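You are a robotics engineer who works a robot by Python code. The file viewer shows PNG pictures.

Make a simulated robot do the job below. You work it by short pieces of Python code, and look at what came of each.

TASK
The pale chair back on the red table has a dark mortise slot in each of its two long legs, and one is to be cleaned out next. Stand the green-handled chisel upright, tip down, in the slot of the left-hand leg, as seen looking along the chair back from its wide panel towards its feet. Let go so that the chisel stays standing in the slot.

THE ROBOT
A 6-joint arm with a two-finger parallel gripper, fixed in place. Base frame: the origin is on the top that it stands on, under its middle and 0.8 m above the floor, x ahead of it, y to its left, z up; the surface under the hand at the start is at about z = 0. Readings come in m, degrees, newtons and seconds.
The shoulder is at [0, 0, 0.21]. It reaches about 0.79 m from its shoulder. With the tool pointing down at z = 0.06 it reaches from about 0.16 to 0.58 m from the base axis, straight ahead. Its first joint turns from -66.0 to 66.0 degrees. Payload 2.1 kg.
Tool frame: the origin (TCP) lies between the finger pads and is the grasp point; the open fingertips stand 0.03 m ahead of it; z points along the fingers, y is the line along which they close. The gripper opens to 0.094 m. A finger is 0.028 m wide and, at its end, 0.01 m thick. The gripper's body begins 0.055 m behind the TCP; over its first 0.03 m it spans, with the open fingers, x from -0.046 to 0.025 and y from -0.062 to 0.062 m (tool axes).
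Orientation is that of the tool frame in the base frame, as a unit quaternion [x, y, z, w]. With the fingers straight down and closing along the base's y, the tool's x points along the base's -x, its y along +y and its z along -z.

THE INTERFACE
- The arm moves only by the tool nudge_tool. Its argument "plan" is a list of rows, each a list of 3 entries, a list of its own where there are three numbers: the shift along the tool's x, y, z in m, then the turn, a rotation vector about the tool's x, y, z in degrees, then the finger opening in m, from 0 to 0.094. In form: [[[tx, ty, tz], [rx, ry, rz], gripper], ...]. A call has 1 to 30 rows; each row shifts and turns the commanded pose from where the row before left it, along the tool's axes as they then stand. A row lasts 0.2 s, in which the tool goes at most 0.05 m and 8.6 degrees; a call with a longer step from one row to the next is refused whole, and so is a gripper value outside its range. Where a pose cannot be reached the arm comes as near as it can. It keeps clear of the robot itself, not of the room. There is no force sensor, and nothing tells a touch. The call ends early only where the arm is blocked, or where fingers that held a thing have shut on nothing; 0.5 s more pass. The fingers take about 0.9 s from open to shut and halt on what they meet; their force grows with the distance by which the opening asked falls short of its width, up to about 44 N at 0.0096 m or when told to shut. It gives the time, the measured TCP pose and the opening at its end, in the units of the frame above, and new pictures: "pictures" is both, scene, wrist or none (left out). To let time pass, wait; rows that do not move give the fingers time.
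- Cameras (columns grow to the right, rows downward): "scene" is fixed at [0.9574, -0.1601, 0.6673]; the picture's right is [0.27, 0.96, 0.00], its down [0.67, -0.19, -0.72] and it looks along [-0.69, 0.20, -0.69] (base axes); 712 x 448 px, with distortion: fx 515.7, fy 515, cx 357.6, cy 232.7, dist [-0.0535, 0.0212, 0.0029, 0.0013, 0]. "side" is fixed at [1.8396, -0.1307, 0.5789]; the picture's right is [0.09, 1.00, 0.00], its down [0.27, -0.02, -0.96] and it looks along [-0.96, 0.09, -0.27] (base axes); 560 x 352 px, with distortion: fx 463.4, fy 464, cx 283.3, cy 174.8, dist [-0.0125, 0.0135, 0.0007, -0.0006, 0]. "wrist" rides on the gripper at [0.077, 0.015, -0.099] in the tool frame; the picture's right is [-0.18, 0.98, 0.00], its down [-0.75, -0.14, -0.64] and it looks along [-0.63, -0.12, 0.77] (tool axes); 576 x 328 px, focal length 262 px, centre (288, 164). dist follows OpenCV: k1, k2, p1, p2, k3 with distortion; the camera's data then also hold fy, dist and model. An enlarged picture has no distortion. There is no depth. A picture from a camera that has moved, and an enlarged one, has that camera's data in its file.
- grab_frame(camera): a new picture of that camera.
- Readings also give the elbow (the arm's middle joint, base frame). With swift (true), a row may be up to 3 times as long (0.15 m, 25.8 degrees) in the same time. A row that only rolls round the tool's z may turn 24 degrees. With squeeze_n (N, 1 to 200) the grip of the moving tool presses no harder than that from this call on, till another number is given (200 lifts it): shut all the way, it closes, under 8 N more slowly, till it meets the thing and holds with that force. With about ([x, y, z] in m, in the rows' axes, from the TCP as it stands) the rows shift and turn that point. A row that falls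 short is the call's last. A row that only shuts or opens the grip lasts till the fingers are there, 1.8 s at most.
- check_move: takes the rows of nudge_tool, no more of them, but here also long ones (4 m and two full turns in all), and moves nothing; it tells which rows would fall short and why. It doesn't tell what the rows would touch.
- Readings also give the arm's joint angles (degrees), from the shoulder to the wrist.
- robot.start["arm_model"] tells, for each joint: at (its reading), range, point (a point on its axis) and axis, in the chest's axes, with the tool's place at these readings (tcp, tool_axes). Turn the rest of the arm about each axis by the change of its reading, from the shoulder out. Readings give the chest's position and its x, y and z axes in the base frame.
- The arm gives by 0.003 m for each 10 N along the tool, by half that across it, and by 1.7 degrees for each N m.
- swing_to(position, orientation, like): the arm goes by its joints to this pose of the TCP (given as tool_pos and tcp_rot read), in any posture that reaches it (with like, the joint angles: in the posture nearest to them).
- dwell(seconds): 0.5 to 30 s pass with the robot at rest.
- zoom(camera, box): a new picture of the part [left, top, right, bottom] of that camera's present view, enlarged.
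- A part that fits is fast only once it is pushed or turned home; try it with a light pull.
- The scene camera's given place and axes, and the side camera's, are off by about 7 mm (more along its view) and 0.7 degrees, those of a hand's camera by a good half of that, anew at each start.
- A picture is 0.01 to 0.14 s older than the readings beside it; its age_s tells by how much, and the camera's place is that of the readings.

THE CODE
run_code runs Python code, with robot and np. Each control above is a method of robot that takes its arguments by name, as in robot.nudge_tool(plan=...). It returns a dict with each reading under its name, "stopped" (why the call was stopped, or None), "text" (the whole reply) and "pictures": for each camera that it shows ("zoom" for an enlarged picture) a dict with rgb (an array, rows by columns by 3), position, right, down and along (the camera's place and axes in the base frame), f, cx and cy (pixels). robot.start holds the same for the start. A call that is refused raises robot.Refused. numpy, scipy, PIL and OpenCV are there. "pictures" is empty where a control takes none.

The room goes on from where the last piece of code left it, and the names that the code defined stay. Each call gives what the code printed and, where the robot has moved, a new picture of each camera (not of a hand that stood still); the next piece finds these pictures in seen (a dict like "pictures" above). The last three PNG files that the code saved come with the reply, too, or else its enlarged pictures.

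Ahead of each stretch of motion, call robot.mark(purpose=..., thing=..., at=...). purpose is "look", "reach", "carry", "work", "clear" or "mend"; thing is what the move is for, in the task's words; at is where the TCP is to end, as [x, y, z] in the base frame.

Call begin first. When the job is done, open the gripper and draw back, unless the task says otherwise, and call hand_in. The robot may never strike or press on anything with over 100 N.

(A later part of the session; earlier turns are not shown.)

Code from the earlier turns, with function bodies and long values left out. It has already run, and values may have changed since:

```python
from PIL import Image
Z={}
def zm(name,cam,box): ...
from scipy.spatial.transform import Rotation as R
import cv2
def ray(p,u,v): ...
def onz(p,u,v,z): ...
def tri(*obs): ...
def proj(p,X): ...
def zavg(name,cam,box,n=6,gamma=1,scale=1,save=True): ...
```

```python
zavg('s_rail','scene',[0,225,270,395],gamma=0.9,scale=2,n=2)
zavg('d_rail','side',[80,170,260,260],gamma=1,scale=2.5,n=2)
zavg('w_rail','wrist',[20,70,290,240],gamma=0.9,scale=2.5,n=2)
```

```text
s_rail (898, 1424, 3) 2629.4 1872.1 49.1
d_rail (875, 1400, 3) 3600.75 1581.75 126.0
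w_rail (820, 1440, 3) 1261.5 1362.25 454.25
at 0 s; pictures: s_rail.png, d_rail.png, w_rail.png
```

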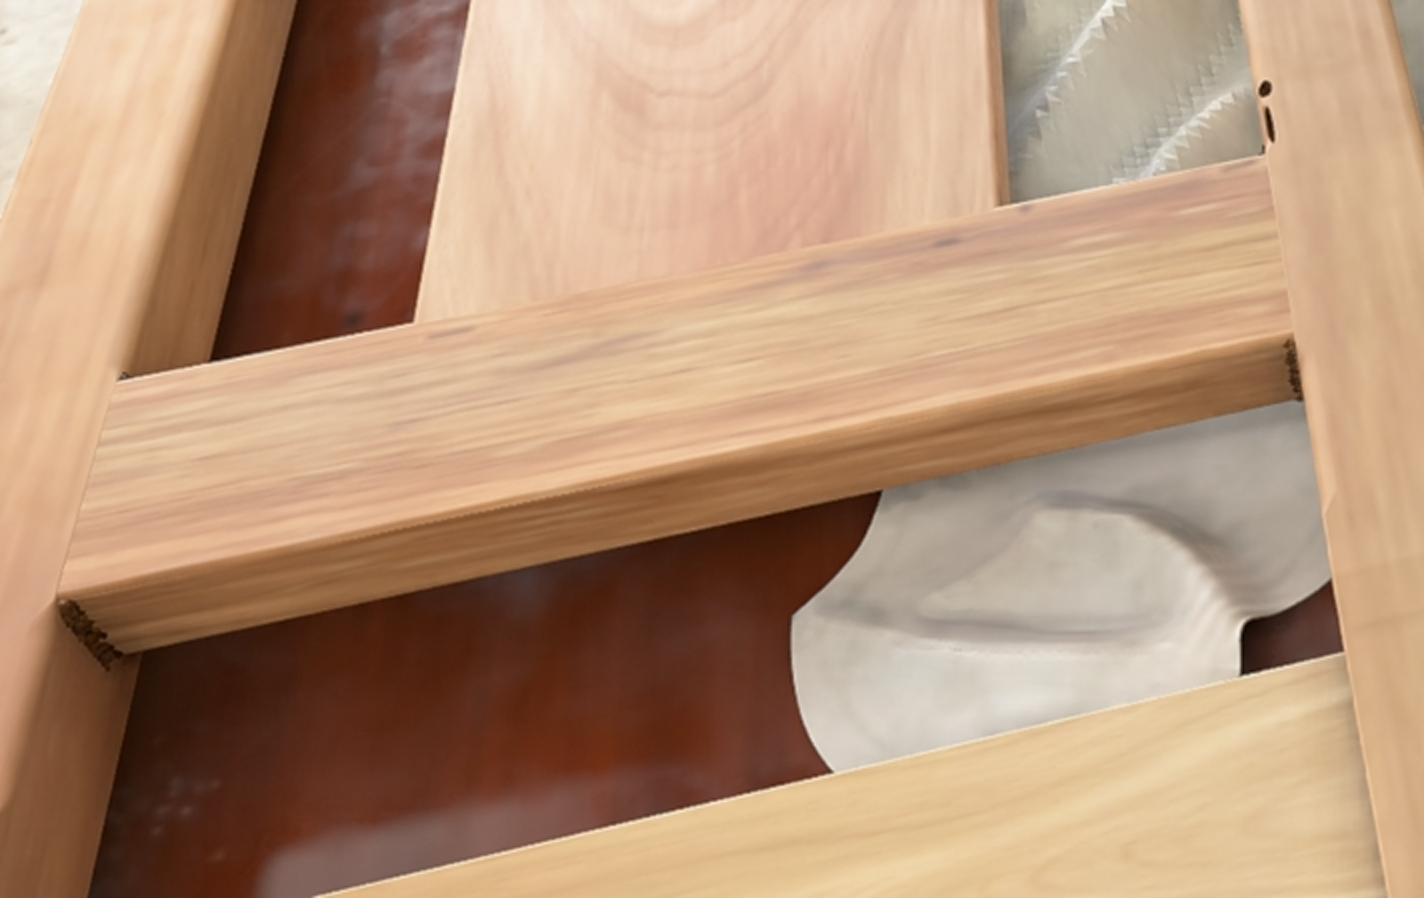

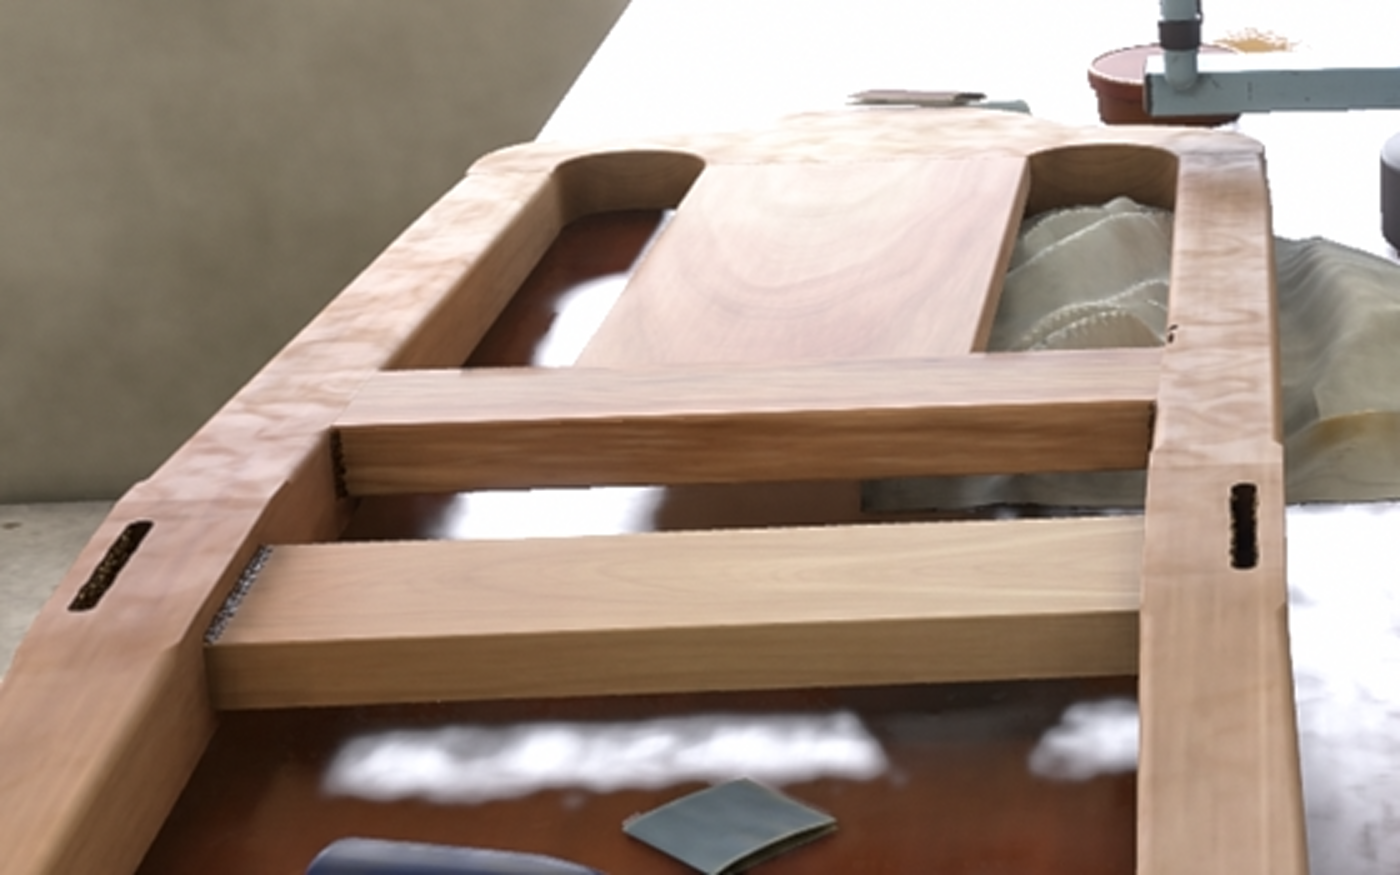

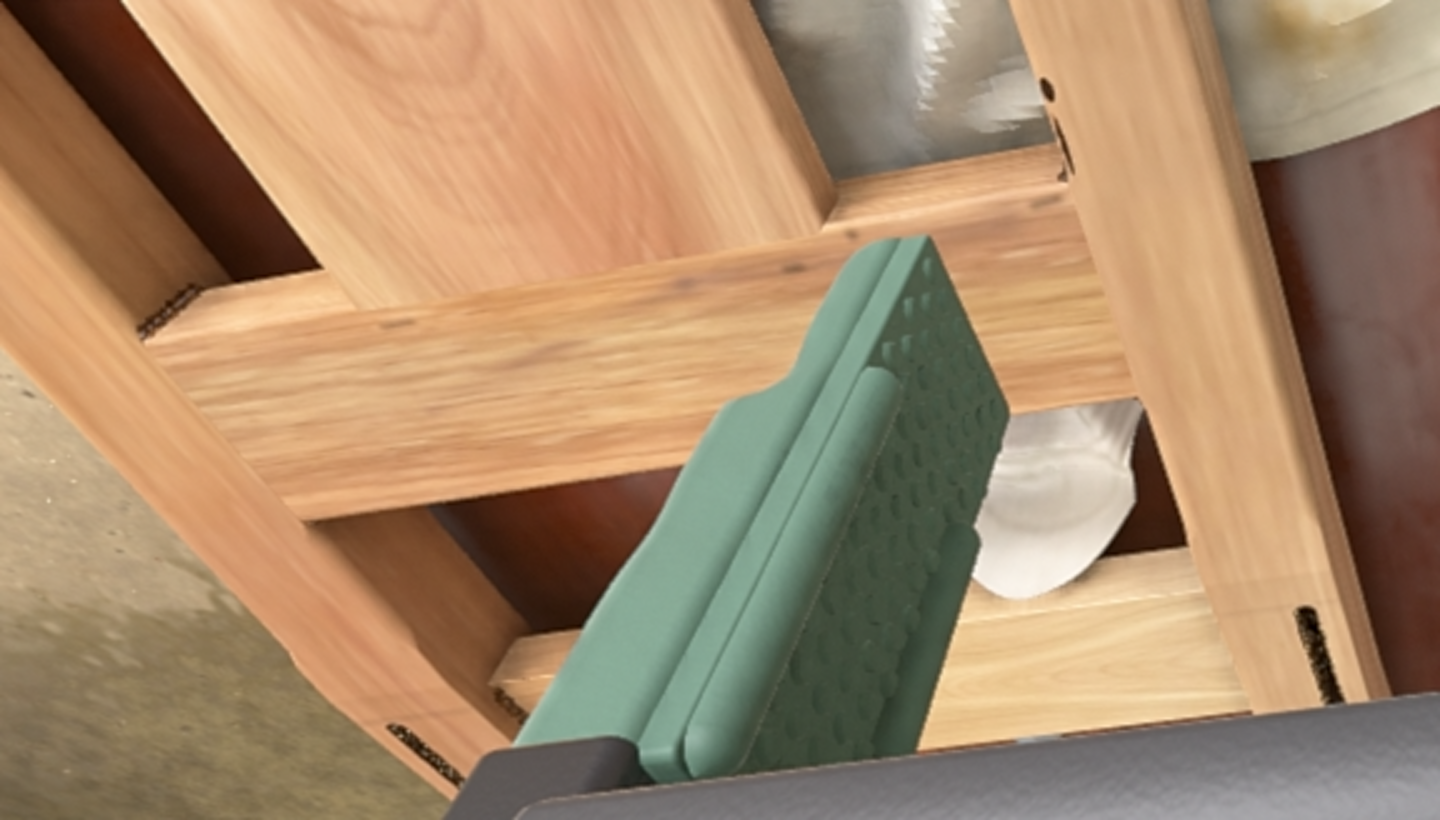

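```python
from scipy.optimize import least_squares
def Tof(r): return np.array(r['tool_pos'],float),R.from_quat(r['tcp_rot']).as_matrix()
P0,R0=Tof(robot.start)
CAM={'s':0,'d':1,'w':2}
def corr(name,c):
    p=dict(Z[name]);k=CAM[name[0]];d=c[6*k:6*k+6]
    A=np.array([p['right'],p['down'],p['along']]).T
    U,_,Vt=np.linalg.svd(A);A=U@Vt
    p['position']=np.array(p['position'])+A@d[:3]
    A=A@R.from_rotvec(d[3:]).as_matrix()
    p['right'],p['down'],p['along']=A.T
    return p
OBS={
'slotN':[('s_slot2',637,113),('d_slot2',472,279),('w_slot2',512,172)],
'slotF':[('s_slot2',768,775),('d_slot2',472,472)],
'slotNb':[('s_slot2',660,249),('d_slot2',474,429)],
'shL':[('s_blade',586,532),('d_blade',655,235),('w_blade',451,352)],
'shR':[('s_blade',694,557),('d_blade',727,249),('w_blade',521,392)],
'bevR':[('s_blade',854,173),('d_blade',921,125)],
'bevL':[('s_blade',753,151),('d_blade',850,113)],
'tipR':[('s_blade',880,158),('d_blade',946,130)],
'tenA':[('s_ten',399,498),('d_ten',369,170),('w_ten',254,505)],
'tenB':[('s_ten',802,421),('d_ten',560,163),('w_ten',779,420)],
'tenC':[('s_ten',322,362),('d_ten',349,127),('w_ten',319,317)],
'tenD':[('s_ten',752,281),('d_ten',552,121),('w_ten',922,217)],
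'tenE':[('s_ten',307,453),('d_ten',346,178),('w_ten',235,281)],
'cloth':[('s_chisel',224,264),('d_blade',184,415),('w_fing',757,58)],
'dot':[('s_rail',1265,89),('d_rail',1174,327),('w_rail',1047,89)],
'knot':[('s_rail',944,242),('w_rail',795,268)],
'knot2':[('s_rail',457,330),('w_rail',397,324)],
'railA':[('s_rail',60,597),('d_rail',333,428),('w_rail',306,521)],
'railB':[('s_rail',1293,335),('d_rail',1155,401),('w_rail',1139,397)],
'slot2N':[('d_rail',143,521),('w_rail',393,724)],
}
ZC={'tenE':(0.0005,0.001),'cloth':(0.0015,0.0015)}
KN=[]
def fing(name,P,Rm,w,lst):
    for sx,sy,u,v in lst: KN.append((name,u,v,P+Rm@np.array([sx*0.014,sy*w/2,0.03])))
fing('s_fing',P0,R0,0.094,[(-1,-1,432,826),(-1,1,1097,736)])
fing('d_fing',P0,R0,0.094,[(-1,-1,366,616),(-1,1,739,611)])
fing('w_fing',P0,R0,0.094,[(1,-1,254,212),(-1,-1,316,349),(1,1,889,104),(-1,1,886,270)])
def BA(verbose=True):
    global C,PT
    names=list(OBS)
    x0=np.concatenate([np.zeros(18)]+[tri(*[(Z[n],u,v) for n,u,v in OBS[k]])[0] for k in names])
    sig=np.array([.005,.005,.008,.009,.009,.009]*2+[.003,.003,.004,.005,.005,.005])
    def res(x,lab=None):
        c=x[:18];out=list(c/sig);cs={}
        def g(n):
            if n not in cs: cs[n]=corr(n,c)
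            return cs[n]
        for i,k in enumerate(names):
            X=x[18+3*i:21+3*i]
            for n,u,v in OBS[k]:
                p=g(n);e=(proj(p,X)-[u,v])/p['f']*((X-p['position'])@p['along'])
                out+=list(e/0.0006)
                if lab is not None: lab.append((k,n,e*1000))
            if k in ZC: out.append((X[2]-ZC[k][0])/ZC[k][1])
        for n,u,v,X in KN:
            p=g(n);e=(proj(p,X)-[u,v])/p['f']*((X-p['position'])@p['along']);out+=list(e/0.0008)
            if lab is not None: lab.append(('known',n,e*1000))
        return np.array(out)
    s=least_squares(res,x0,loss='soft_l1',x_scale=0.01)
    C=s.x[:18];PT={k:s.x[18+3*i:21+3*i] for i,k in enumerate(names)}
    cov=np.linalg.inv(s.jac.T@s.jac);sd=np.sqrt(np.diag(cov))
    if verbose:
        print(C.reshape(3,6))
        for i,k in enumerate(names): print(k,PT[k],sd[18+3*i:21+3*i])
        lab=[];res(s.x,lab)
        for l in lab:
            if np.linalg.norm(l[2])>0.6: print(l)
BA()
```

```text
[[-0.0002  0.0009  0.0012 -0.0057  0.007   0.0056]
 [ 0.0005  0.0016  0.0113  0.003  -0.0042  0.005 ]
 [ 0.0021 -0.0015 -0.0019 -0.0024  0.0076 -0.0018]]
slotN [ 0.5471 -0.1481  0.0745] [0.002  0.0014 0.0012]
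slotF [ 0.6256 -0.1485  0.0724] [0.0024 0.0016 0.0017]
slotNb [ 0.5465 -0.1482  0.0472] [0.0022 0.0015 0.0016]
shL [0.3195 0.0753 0.0159] [0.0014 0.0016 0.001 ]
shR [0.3281 0.0874 0.0159] [0.0014 0.0016 0.001 ]
bevR [0.259  0.1349 0.014 ] [0.0024 0.0018 0.0015]
bevL [0.2508 0.1226 0.0141] [0.0024 0.0018 0.0015]
tipR [0.2538 0.1407 0.011 ] [0.0024 0.0018 0.0015]
tenA [0.356  0.1973 0.0147] [0.0016 0.002  0.0011]
tenB [0.3573 0.2687 0.0149] [0.0018 0.0022 0.0013]
tenC [0.3282 0.195  0.0213] [0.0016 0.0019 0.0011]
tenD [0.3298 0.2722 0.0214] [0.0017 0.0021 0.0013]
tenE [0.3283 0.1947 0.0008] [0.0016 0.002  0.0009]
cloth [ 0.3643 -0.0154  0.0016] [0.0015 0.0015 0.001 ]
dot [ 0.3258 -0.18    0.0627] [0.0013 0.001  0.0012]
knot [ 0.3683 -0.2811  0.0658] [0.0016 0.0013 0.0016]
knot2 [ 0.3639 -0.4208  0.0668] [0.0019 0.0016 0.0021]
railA [ 0.4366 -0.5121  0.07  ] [0.0022 0.0018 0.0023]
railB [ 0.4373 -0.1846  0.0693] [0.0016 0.0012 0.0012]
slot2N [ 0.5465 -0.5535  0.0758] [0.0026 0.0021 0.0025]
('knot2', 's_rail', array([-0.6698, -0.3101]))
('knot2', 'w_rail', array([ 0.6456, -0.1624]))
('known', 's_fing', array([0.7769, 0.3867]))
('known', 'd_fing', array([ 1.1554, -0.069 ]))
('known', 'd_fing', array([-0.5089, -1.0386]))
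('known', 'w_fing', array([0.7168, 0.5425]))
('known', 'w_fing', array([-0.481 , -0.3726]))
at 0 s; pictures: none, as the robot has not moved
```

```python
sh=(PT['shL']+PT['shR'])/2;bv=(PT['bevL']+PT['bevR'])/2
a=bv-sh;a[2]=0;a/=np.linalg.norm(a);b=np.cross([0,0,-1],a)
print(a,b,np.degrees(np.arctan2(a[1],a[0])))
cp=lambda n:corr(n,C)
butt=tri((cp('s_chisel'),283,385),(cp('d_blade'),250,543));print('butt',butt,(butt[0]-sh)@a,(butt[0]-sh)@b)
print('tipR',(PT['tipR']-sh)@a,(PT['tipR']-sh)@b,'tipL',(onz(cp('s_blade'),751,131,0.011)-sh)@np.array([a,b]).T)
def ortho(n,o,e1,e2,r1,r2,res=0.0002,grid=0.01,gamma=0.7):
    p=cp(n);U,V=np.meshgrid(np.arange(r1[0],r1[1],res),np.arange(r2[0],r2[1],res))
    X=o+U[...,None]*e1+V[...,None]*e2-p['position'];z=X@p['along']
    im=cv2.remap(p['rgb'].astype(np.float32),(p['cx']+p['f']*(X@p['right'])/z).astype(np.float32),(p['cy']+p['f']*(X@p['down'])/z).astype(np.float32),cv2.INTER_LINEAR)
    im=255*(im/255)**gamma
    for g in np.arange(np.ceil(r1[0]/grid),r1[1]/grid):
        i=int(round((g*grid-r1[0])/res))
        if i<im.shape[1]: im[::(1 if g==0 else 4),i]=[0,255,255]
    for g in np.arange(np.ceil(r2[0]/grid),r2[1]/grid):
        i=int(round((g*grid-r2[0])/res))
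        if i<im.shape[0]: im[i,::(1 if g==0 else 4)]=[0,255,255]
    return im.astype(np.uint8)
o=np.array([sh[0],sh[1],0.013])
ims=[ortho('s_chisel',o,a,b,(-.18,.1),(-.025,.025)),ortho('w_chisel',o,a,b,(-.18,.1),(-.025,.025)),ortho('d_blade',o,a,np.array([0,0,-1.]),(-.18,.1),(-.025,.025))]
Image.fromarray(np.vstack(ims)).save('o.png')
Image.fromarray(ortho('s_slot2',np.array([0.58,-0.148,0.0735]),np.array([1.,0,0]),np.array([0,-1.,0]),(-.05,.06),(-.02,.02),res=0.0001)).save('o2.png')

def IK(P,Rm):
    W=np.array(P)-0.196*Rm[:,2]-[0,0,0.21]
    az=np.arctan2(W[1],W[0]);r=np.hypot(W[0],W[1]);D=np.hypot(r,W[2]);L1=.25;L2=np.hypot(.341,.066)
    ce=(L1**2+L2**2-D**2)/(2*L1*L2)
    if abs(ce)>1: return None
    el=np.arccos(ce);up=np.arctan2(W[2],r)+np.arccos((L1**2+D**2-L2**2)/(2*L1*D))
    q3=el-np.arctan2(.066,.341);fa=up-(np.pi-q3)
    F=(R.from_euler('z',az)*R.from_euler('y',-fa)).as_matrix()
    M=F.T@Rm@np.array([[0,0,-1],[0,1,0],[1,0,0]])
    q4,q5,q6=R.from_matrix(M).as_euler('XYX')
    return np.degrees([-az,np.pi/2-up,q3,q4,q5,q6])
print(IK(P0,R0))
Rg=np.array([a,b,[0,0,-1]]).T
Rf=np.array([[0,0,-1.],[1,0,0],[0,-1,0]]).T
G=sh-0.105*a;G[2]=0.033
print(G,IK(G,Rg))
for x in (0.565,0.575,0.586):
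    for z in (0.245,0.29): print(x,z,IK([x,-0.128,z],Rf))
```

```text
[-0.8241  0.5664  0.    ] [0.5664 0.8241 0.    ] 145.50206751981023
butt (array([ 0.4571, -0.0116,  0.0143]), [0.0, 0.0]) -0.16251633939748913 -0.0010996870625035822
tipR 0.09127830512214793 0.009275777028138492 tipL [ 0.0913 -0.0095]
[ 16.1265 -15.3151  74.6307   0.142   89.8677 -16.2414]
[0.4103 0.0219 0.033 ] [-3.0568 30.0378 74.4446  0.     44.4067 37.5547]
0.565 0.245 [ -6.8628  65.9312 133.8621 -87.4108  96.3578 112.213 ]
0.565 0.29 [ -6.8628  63.2631 136.9442 -88.0632  96.585  106.4302]
0.575 0.245 [ -6.7445  70.2146 141.0464 -87.7763  96.369  109.292 ]
0.575 0.29 [ -6.7445  68.0844 144.9341 -88.4588  96.5669 103.2387]
0.586 0.245 [ -6.6191  76.7309 152.0822 -88.3191  96.403  104.7427]
0.586 0.29 [ -6.6191  76.7522 159.547  -89.1662  96.5666  97.2531]
at 0 s; pictures: o.png, o2.png
```

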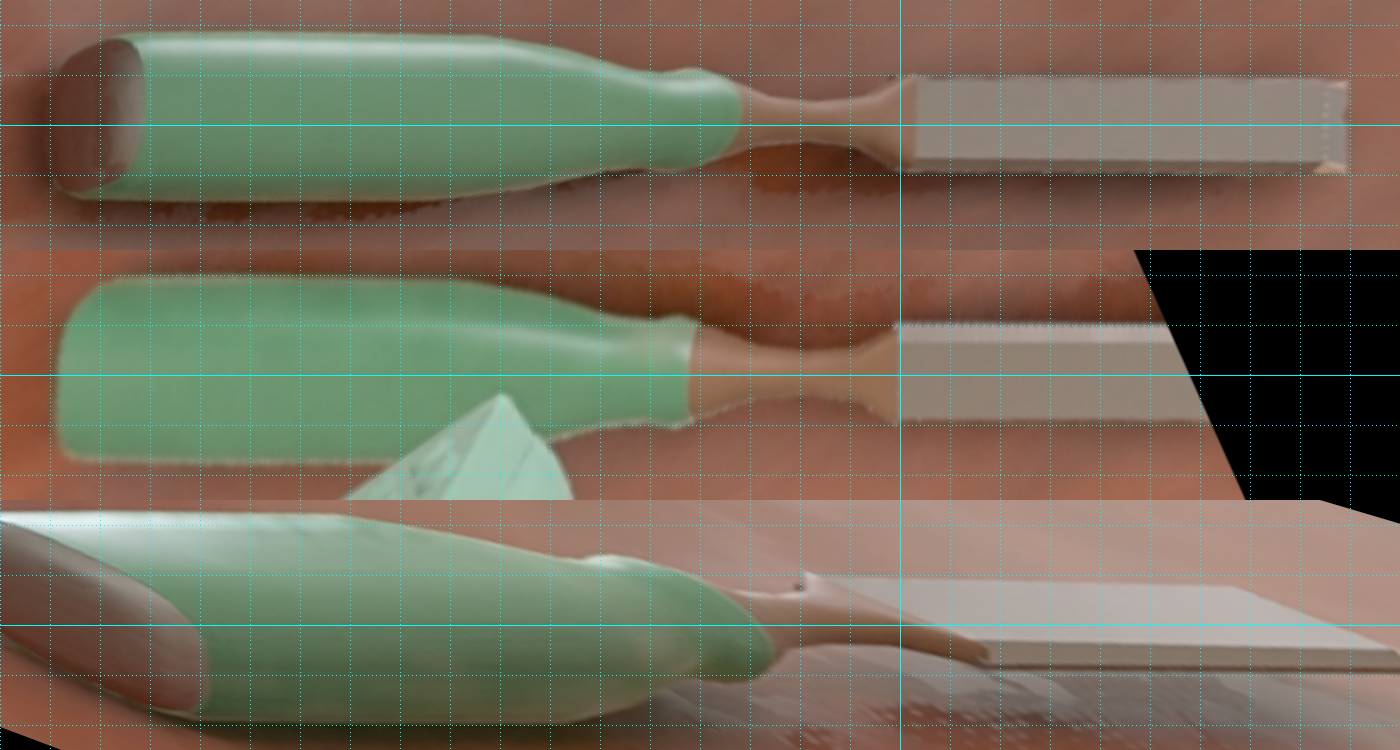

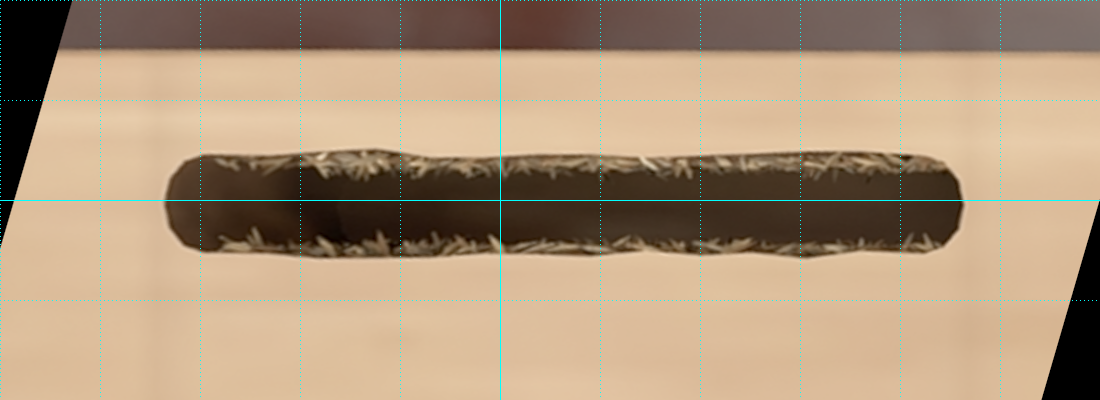

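```python
from scipy.spatial.transform import Slerp
CMD=[P0.copy(),R0.copy(),0.094]
def rows_for(poses):
    P,Rm=CMD[0],CMD[1];rows=[]
    for Pn,Rn,w in poses:
        rows.append([(Rm.T@(Pn-P)).tolist(),np.degrees(R.from_matrix(Rm.T@Rn).as_rotvec()).tolist(),float(w)]);P,Rm=Pn,Rn
    return rows
def stats(rows): print(len(rows),max(np.linalg.norm(r[0]) for r in rows),max(np.linalg.norm(r[1]) for r in rows))
def go(poses,**kw):
    global LAST
    rows=rows_for(poses);r=robot.nudge_tool(plan=rows,**kw);LAST=r
    CMD[:]=[np.array(poses[-1][0]),np.array(poses[-1][1]),poses[-1][2]]
    P,Rm=Tof(r);print(r['text']);print('err',P-CMD[0],np.degrees(R.from_matrix(Rm@CMD[1].T).as_rotvec()))
    return r
def ease(t): return t*t*(3-2*t)
def bez(pts,t):
    pts=[np.array(p,float) for p in pts]
    while len(pts)>1: pts=[(1-t)*p+t*q for p,q in zip(pts,pts[1:])]
    return pts[0]
def slerp(A,B,t): return A@R.from_rotvec(R.from_matrix(A.T@B).as_rotvec()*np.clip(t,0,1)).as_matrix()
G=sh-0.104*a-0.0005*b;G[2]=0.033
pre=G+[0,0,0.05]
N=11
poses=[(bez([P0,pre+[0,0,0.09],pre],ease(t)),slerp(R0,Rg,ease(t)),0.094-0.034*min(1,t*1.2)) for t in np.arange(1,N+1)/N]
rows=rows_for(poses);stats(rows)
ck=robot.check_move(plan=rows);print(ck['text'])
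robot.mark(purpose='reach',thing='green-handled chisel',at=G.tolist())
go(poses)
zavg('w_pre','wrist',[150,20,450,220],n=2,scale=2)
zavg('s_pre','scene',[315,205,430,315],n=2,scale=2,gamma=.8)
zavg('d_pre','side',[255,180,335,240],n=2,scale=2,gamma=.8)
```

```text
11 0.04443395059963224 4.706937197570571
every row is in reach
t: 2.6
tool_pos: [0.4092, 0.0208, 0.0809]
tcp_rot: [0.297, 0.955, -0.001, 0.0]
width: 0.0606
joint angles: [-2.9, 27.1, 0.0, 128.2, -0.1, 90.1, 37.5]
elbow: [0.1147, 0.006, 0.431]
joints allow a turn about the tool's z of: [130.0, -210.0]
chest position: [-0.0001, -0.0005, 0.2099]
chest axes: [[1.0, 0.0, 0.0], [0.0, 1.0, 0.0], [0.0, 0.0, 1.0]]
err [-0.     -0.0013 -0.0021] [-0.1094  0.034  -0.0529]
w_pre (656, 1152, 3) 857.8 537.1 472.9
s_pre (898, 1424, 3) 4200.4 591.3 226.9
d_pre (700, 1120, 3) 5416.0 423.5 -60.5
at 3 s; pictures: scene, wrist, side, w_pre.png, s_pre.png, d_pre.png
```

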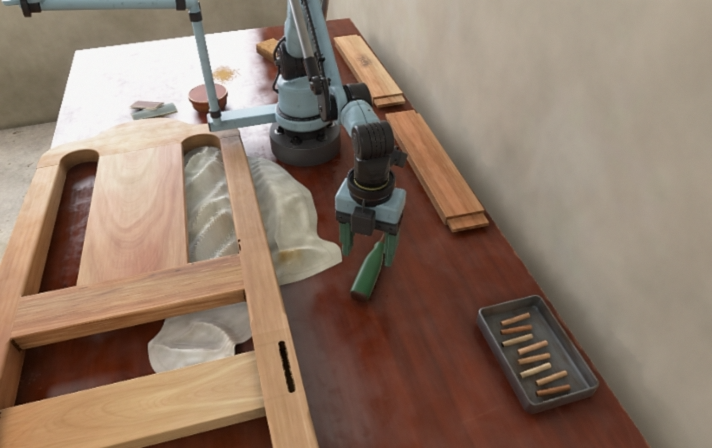

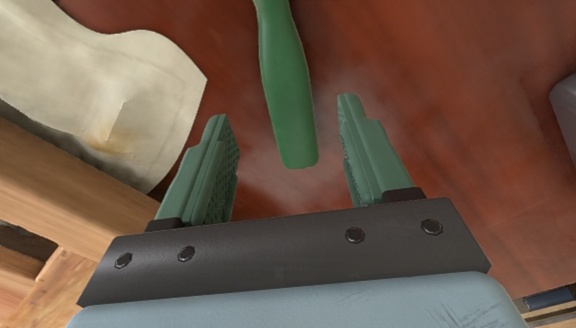

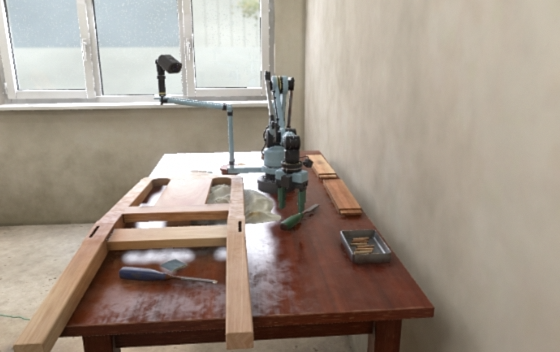

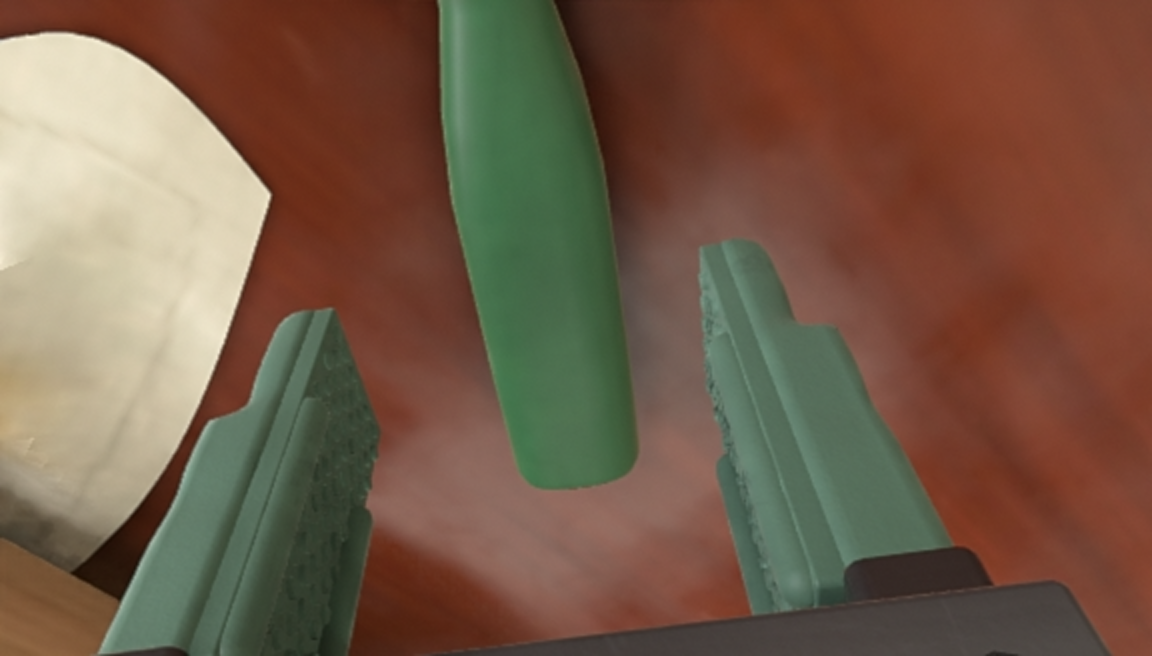

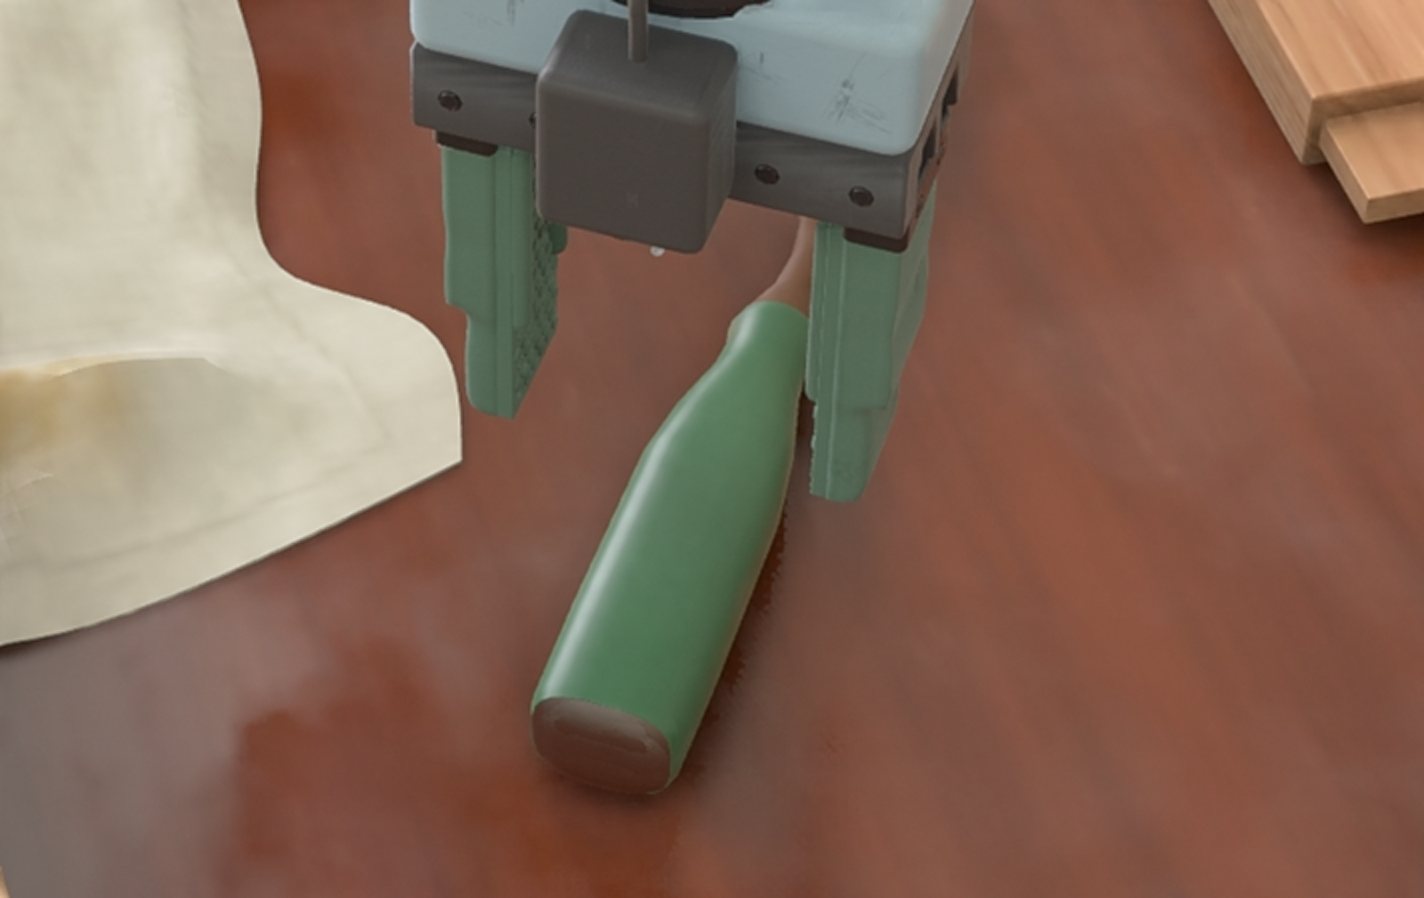

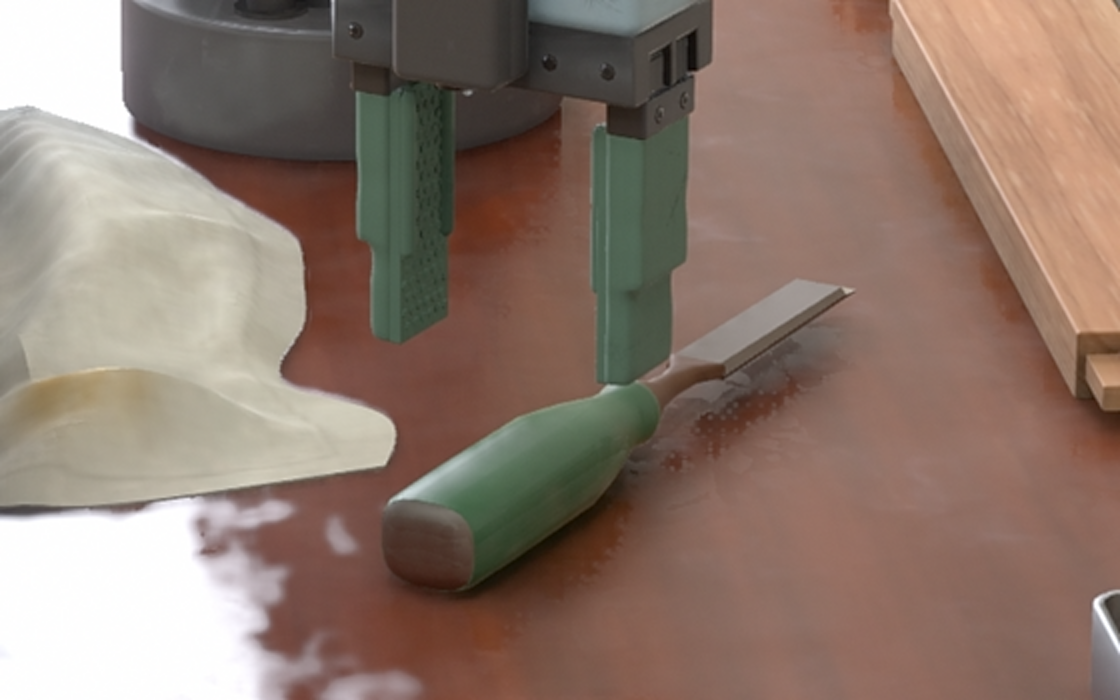

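```python
P1,R1=Tof(LAST)
fing('s_pre',P1,R1,0.0603,[(-1,-1,514,418),(-1,1,810,494)])
fing('d_pre',P1,R1,0.0603,[(-1,-1,401,343),(1,-1,447,316),(-1,1,597,381)])
fing('w_pre',P1,R1,0.0603,[(1,-1,332,307),(1,1,699,247),(-1,-1,380,432)])
OBS['cloth']=[('s_pre',462,461),('d_blade',184,415),('w_fing',757,58),('w_pre',272,195)]
BA()
sh=(PT['shL']+PT['shR'])/2
o=np.array([G[0],G[1],0.013])
Z['w_full1']=seen['wrist']
ims=[ortho('s_pre',o,a,b,(-.08,.1),(-.03,.03)),ortho('w_full1',o,a,b,(-.08,.1),(-.03,.03))]
Image.fromarray(np.vstack(ims)).save('o.png')
print((sh-G)@a,(sh-G)@b)
butt=tri((cp('s_pre'),600,745),(cp('d_blade'),250,543))[0];print(butt,(butt-G)@a,(butt-G)@b)
```

```text
[[-0.0005  0.0019 -0.0042 -0.0062  0.0094  0.002 ]
 [ 0.0009  0.0022  0.001   0.0027 -0.0037  0.0013]
 [ 0.0011 -0.0017 -0.0025 -0.0047  0.0123  0.    ]]
slotN [ 0.55   -0.1475  0.0732] [0.0011 0.0007 0.0009]
slotF [ 0.6286 -0.1479  0.0709] [0.0016 0.001  0.0014]
slotNb [ 0.5491 -0.1475  0.0455] [0.0016 0.0008 0.0013]
shL [0.3207 0.0773 0.0148] [0.0009 0.0007 0.0008]
shR [0.3293 0.0895 0.0148] [0.0009 0.0007 0.0008]
bevR [0.2598 0.1372 0.013 ] [0.0021 0.001  0.0013]
bevL [0.2515 0.1249 0.013 ] [0.0022 0.001  0.0014]
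tipR [0.2546 0.1431 0.01  ] [0.0021 0.001  0.0013]
tenA [0.3572 0.2001 0.014 ] [0.001  0.0008 0.0009]
tenB [0.3584 0.2721 0.0144] [0.0011 0.0009 0.0009]
tenC [0.3293 0.1978 0.0206] [0.001  0.0008 0.0008]
tenD [0.3307 0.2754 0.0209] [0.0011 0.0009 0.0009]
tenE [0.3294 0.1975 0.0002] [0.001  0.0008 0.0007]
cloth [ 0.366  -0.0138  0.0001] [0.0007 0.0006 0.0007]
dot [ 0.3272 -0.1797  0.0609] [0.001  0.0006 0.0009]
knot [ 0.3701 -0.2815  0.0637] [0.0011 0.0009 0.0012]
knot2 [ 0.3658 -0.422   0.0642] [0.0014 0.0012 0.0014]
railA [ 0.4391 -0.5137  0.0672] [0.0016 0.0013 0.0015]
railB [ 0.4395 -0.1843  0.0677] [0.001  0.0007 0.0009]
slot2N [ 0.5498 -0.5552  0.073 ] [0.0018 0.0014 0.0017]
('knot2', 's_rail', array([-0.5864, -0.2859]))
('known', 's_fing', array([ 0.9964, -0.253 ]))
('known', 's_fing', array([-0.8384, -0.4853]))
('known', 'd_fing', array([ 1.3281, -0.4889]))
('known', 'd_fing', array([-0.9554, -1.1077]))
('known', 'w_fing', array([0.9917, 0.499 ]))
('known', 'w_fing', array([-0.5096, -0.4854]))
('known', 's_pre', array([0.3251, 0.7133]))
('known', 's_pre', array([-1.2697, -0.196 ]))
('known', 'd_pre', array([0.3911, 0.7109]))
('known', 'd_pre', array([1.1223, 0.0778]))
('known', 'd_pre', array([-1.586 ,  0.3959]))
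('known', 'w_pre', array([-1.4249, -0.4509]))
0.10417514914323801 0.002853261020396635
[ 0.4581 -0.01    0.0125] -0.05845069161862082 0.0013148996991760333
at 3 s; pictures: o.png
```

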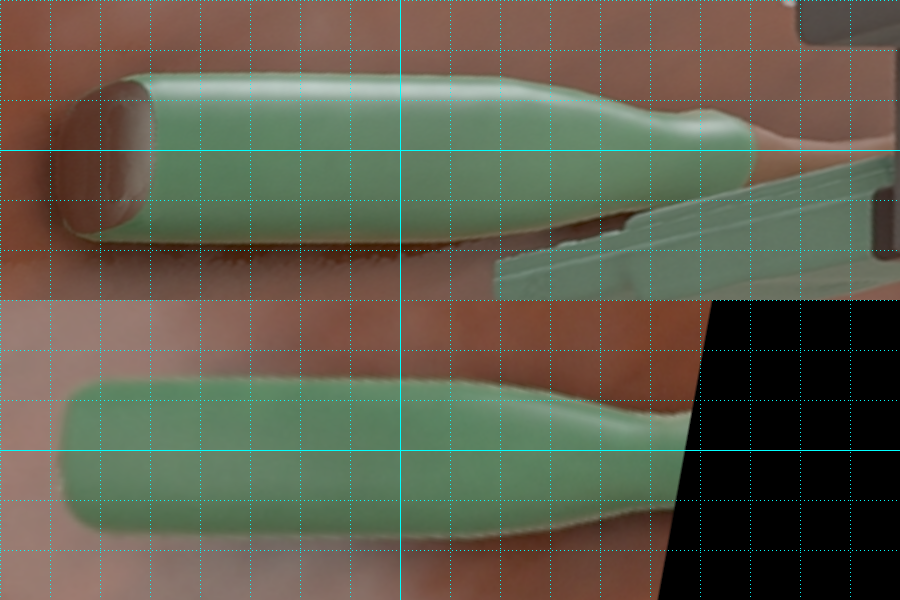

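```python
G2=G+0.0025*b-0.001*a;G2[2]=0.035
S=CMD[0].copy();N=4
poses=[(S+(G2-S)*ease(t),Rg,0.06) for t in np.arange(1,N+1)/N]+[(G2,Rg,0.0)]
robot.mark(purpose='reach',thing='green-handled chisel',at=G2.tolist())
go(poses)
zavg('w_gr','wrist',[150,0,450,220],n=2,scale=2)
zavg('s_gr','scene',[315,195,430,315],n=2,scale=2,gamma=.8)
zavg('d_gr','side',[255,180,335,240],n=2,scale=2,gamma=.8)
```

```text
t: 4.7
tool_pos: [0.4121, 0.0216, 0.0355]
tcp_rot: [0.296, 0.955, -0.001, 0.0]
width: 0.0292
joint angles: [-3.0, 35.0, 0.0, 137.4, -0.1, 90.0, 37.5]
elbow: [0.143, 0.0044, 0.4177]
joints allow a turn about the tool's z of: [130.0, -210.0]
chest position: [-0.0001, -0.0005, 0.2099]
chest axes: [[1.0, 0.0, 0.0], [0.0, 1.0, 0.0], [0.0, 0.0, 1.0]]
err [ 0.0006 -0.002   0.0005] [-0.1095  0.034   0.0565]
w_gr (656, 1152, 3) 779.8 540.7 489.5
s_gr (898, 1424, 3) 3851.0 601.1 282.7
d_gr (700, 1120, 3) 5416.0 423.5 -60.5
at 5 s; pictures: scene, wrist, side, w_gr.png, s_gr.png, d_gr.png
```

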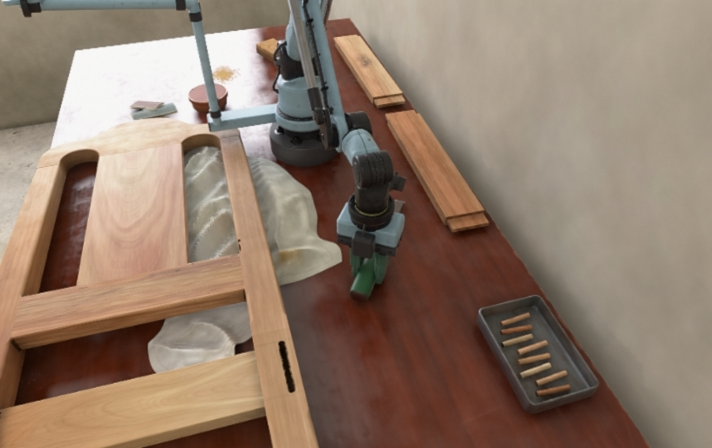

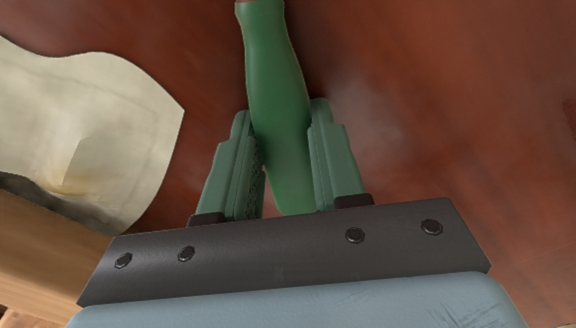

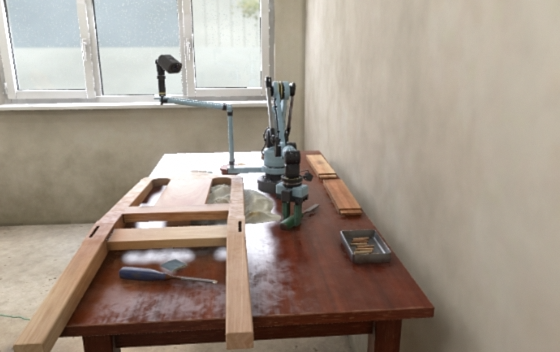

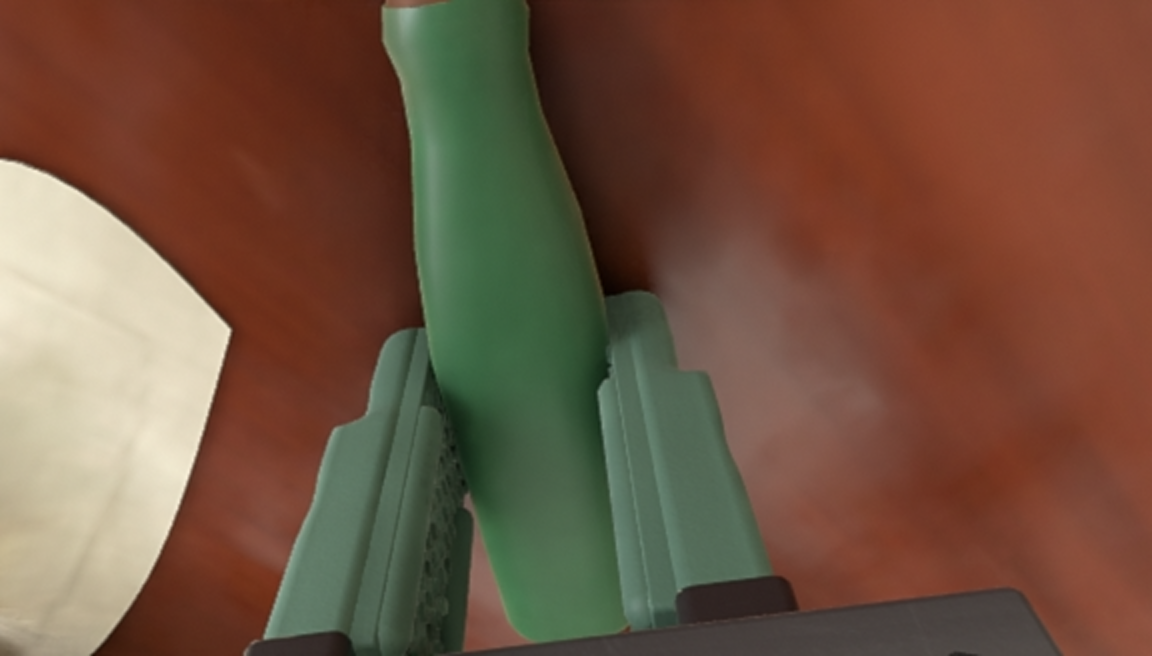

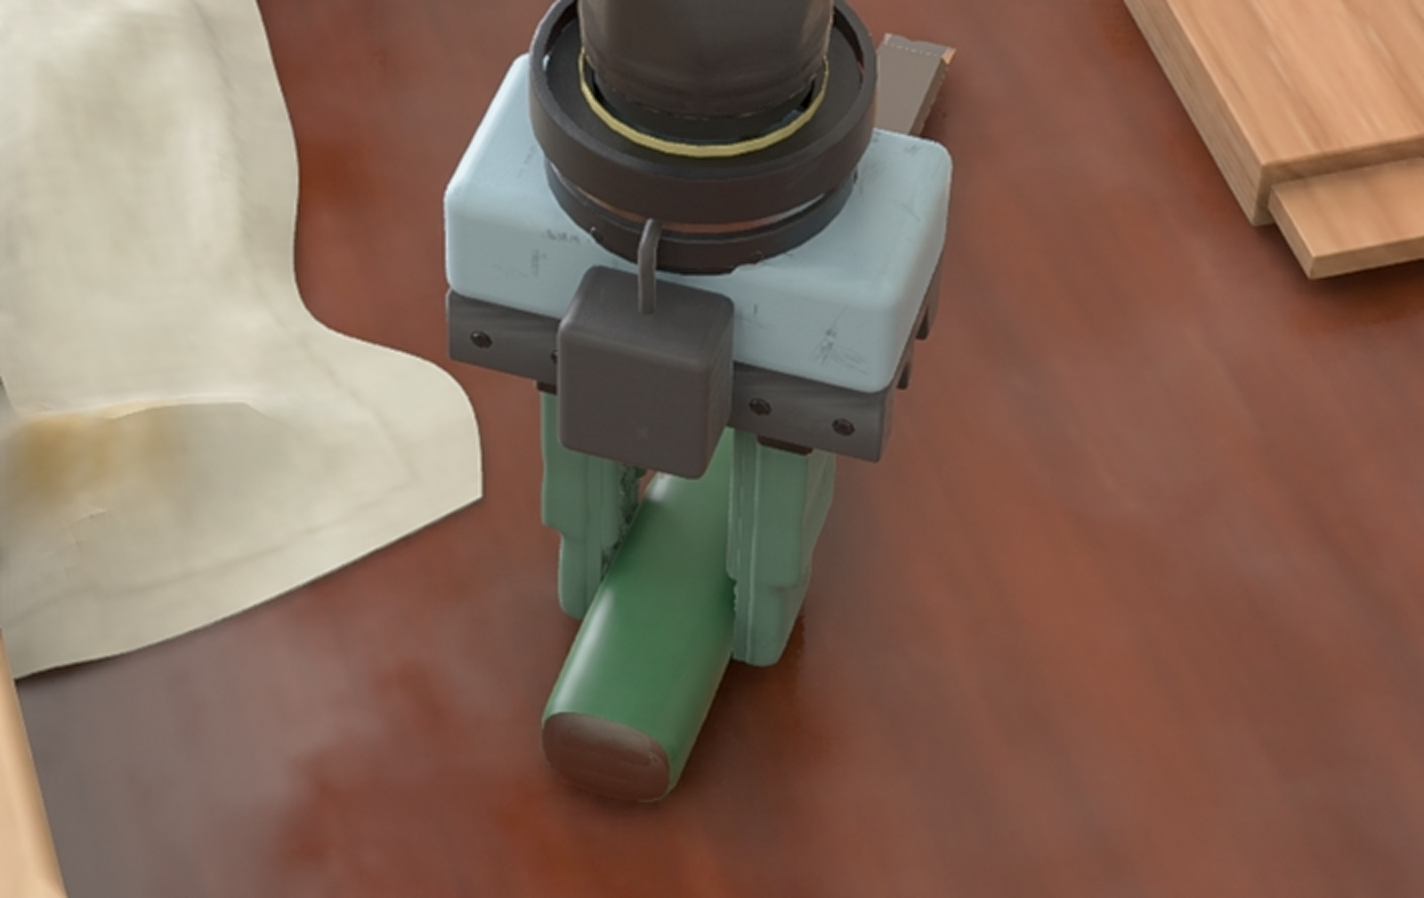

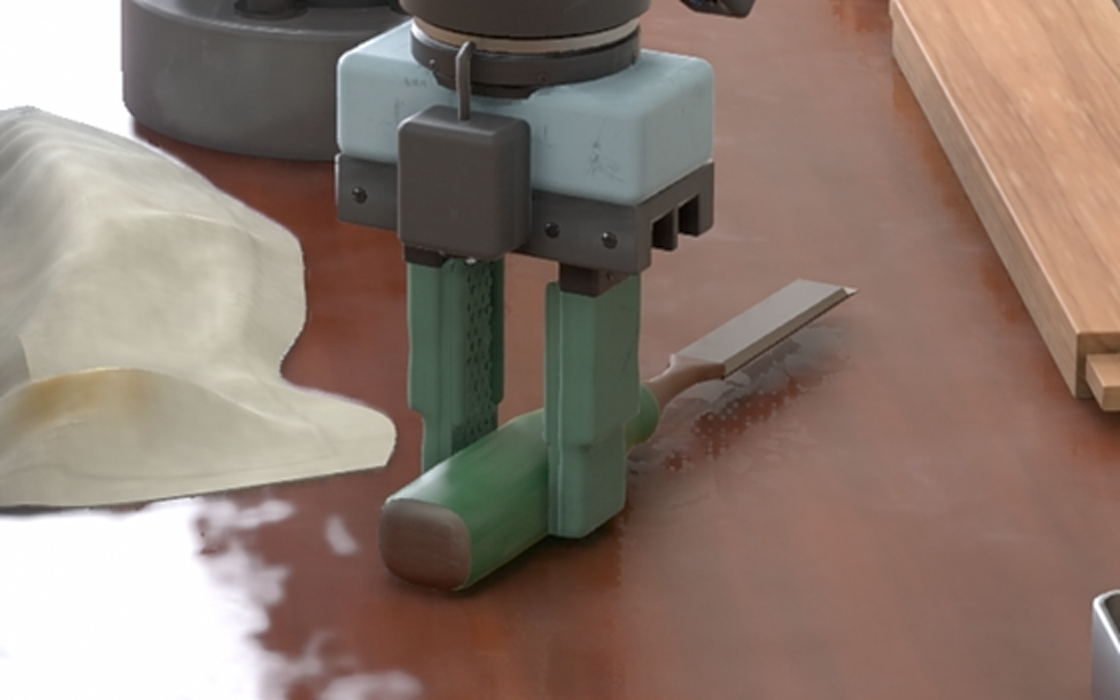

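```python
P2,R2=Tof(LAST)
tipw=PT['tipR']-0.0094*b+[0,0,0.0018]
tipT=R2.T@(tipw-P2);tipT[1]=0.003;print(tipT,R2.T@(tipw-P2),R2.T@(butt-P2))
tgt=np.array([0.578,-0.1476,0.088])
H=tgt-Rf@tipT;print(H)
S=CMD[0].copy();N=22
poses=[]
for t in np.arange(1,N+1)/N:
    P=bez([S,S+[0,0,0.17],H+[-0.07,0.07,0.025],H],ease(t))
    tt=np.clip((t-0.08)/0.92,0,1);k=0.6*ease(tt)+0.4*tt
    Rm=slerp(Rg,Rf,k);poses.append((P,Rm,0.0))
    print(round(t,2),P,'tip',P+Rm@tipT,IK(P,Rm).round(0))
rows=rows_for(poses);stats(rows)
print(robot.check_move(plan=rows)['text'])
print(robot.check_move(plan=rows_for(poses+[(H-[0,0,0.05],Rf,0.)]))['text'])
```

```text
[0.1987 0.003  0.0236] [0.1987 0.0018 0.0236] [-0.0558  0.0001  0.0231]
[ 0.575  -0.124   0.2867]
0.05 [0.4115 0.0236 0.0381] tip [0.2494 0.1386 0.0145] [-3. 30. 75.  0. 45. 38.]
0.09 [0.4116 0.0234 0.0468] tip [0.2501 0.1389 0.0217] [-3. 28. 75. -1. 46. 39.]
0.14 [0.4122 0.023  0.0604] tip [0.2535 0.1405 0.0278] [-4. 26. 74. -4. 47. 43.]
0.18 [0.4135 0.0218 0.078 ] tip [0.2588 0.1415 0.0357] [-6. 24. 74. -7. 49. 48.]
0.23 [0.416  0.0197 0.0986] tip [0.2665 0.1413 0.0447] [ -7.  22.  75. -12.  51.  54.]
0.27 [0.4201 0.0163 0.1214] tip [0.277  0.139  0.0541] [ -8.  20.  76. -17.  54.  59.]
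0.32 [0.4259 0.0114 0.1452] tip [0.2905 0.134  0.0635] [-10.  19.  78. -22.  57.  65.]
0.36 [0.4336 0.0049 0.1693] tip [0.3071 0.1258 0.0722] [-11.  18.  81. -27.  61.  70.]
0.41 [ 0.4432 -0.0033  0.1926] tip [0.3267 0.1141 0.0799] [-12.  19.  84. -33.  64.  75.]
0.45 [ 0.4544 -0.013   0.2144] tip [0.3489 0.0989 0.0864] [-13.  20.  88. -38.  68.  79.]
0.5 [ 0.467 -0.024  0.234] tip [0.3731 0.0804 0.0913] [-13.  23.  92. -44.  72.  83.]
0.55 [ 0.4805 -0.0359  0.2509] tip [0.3988 0.059  0.0948] [-13.  26.  97. -49.  75.  86.]
0.59 [ 0.4946 -0.0484  0.2647] tip [0.425  0.0352 0.0968] [-13.  29. 101. -54.  78.  89.]
0.64 [ 0.5087 -0.0611  0.2754] tip [0.451  0.0098 0.0974] [-12.  33. 106. -60.  80.  92.]
0.68 [ 0.5223 -0.0736  0.2829] tip [ 0.476  -0.0162  0.0969] [-11.  38. 111. -65.  83.  95.]
0.73 [ 0.535  -0.0854  0.2876] tip [ 0.4993 -0.0421  0.0955] [-11.  43. 116. -69.  85.  97.]
0.77 [ 0.5464 -0.0962  0.2899] tip [ 0.5203 -0.0669  0.0936] [-10.  48. 121. -74.  88.  99.]
0.82 [ 0.5562 -0.1056  0.2903] tip [ 0.5385 -0.0898  0.0916] [ -9.  53. 126. -78.  90. 101.]
0.86 [ 0.5642 -0.1133  0.2895] tip [ 0.5536 -0.11    0.0897] [ -8.  57. 132. -81.  92. 102.]
0.91 [ 0.5701 -0.1191  0.2882] tip [ 0.5653 -0.1267  0.0883] [ -8.  62. 137. -84.  94. 103.]
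0.95 [ 0.5737 -0.1227  0.2871] tip [ 0.5735 -0.1394  0.0877] [ -7.  66. 142. -87.  96. 103.]
1.0 [ 0.575  -0.124   0.2867] tip [ 0.578  -0.1476  0.088 ] [ -7.  68. 145. -88.  97. 104.]
22 0.026482805661127578 6.574763716525812
every row is in reach
every row is in reach
at 5 s; pictures: scene, wrist, side
```

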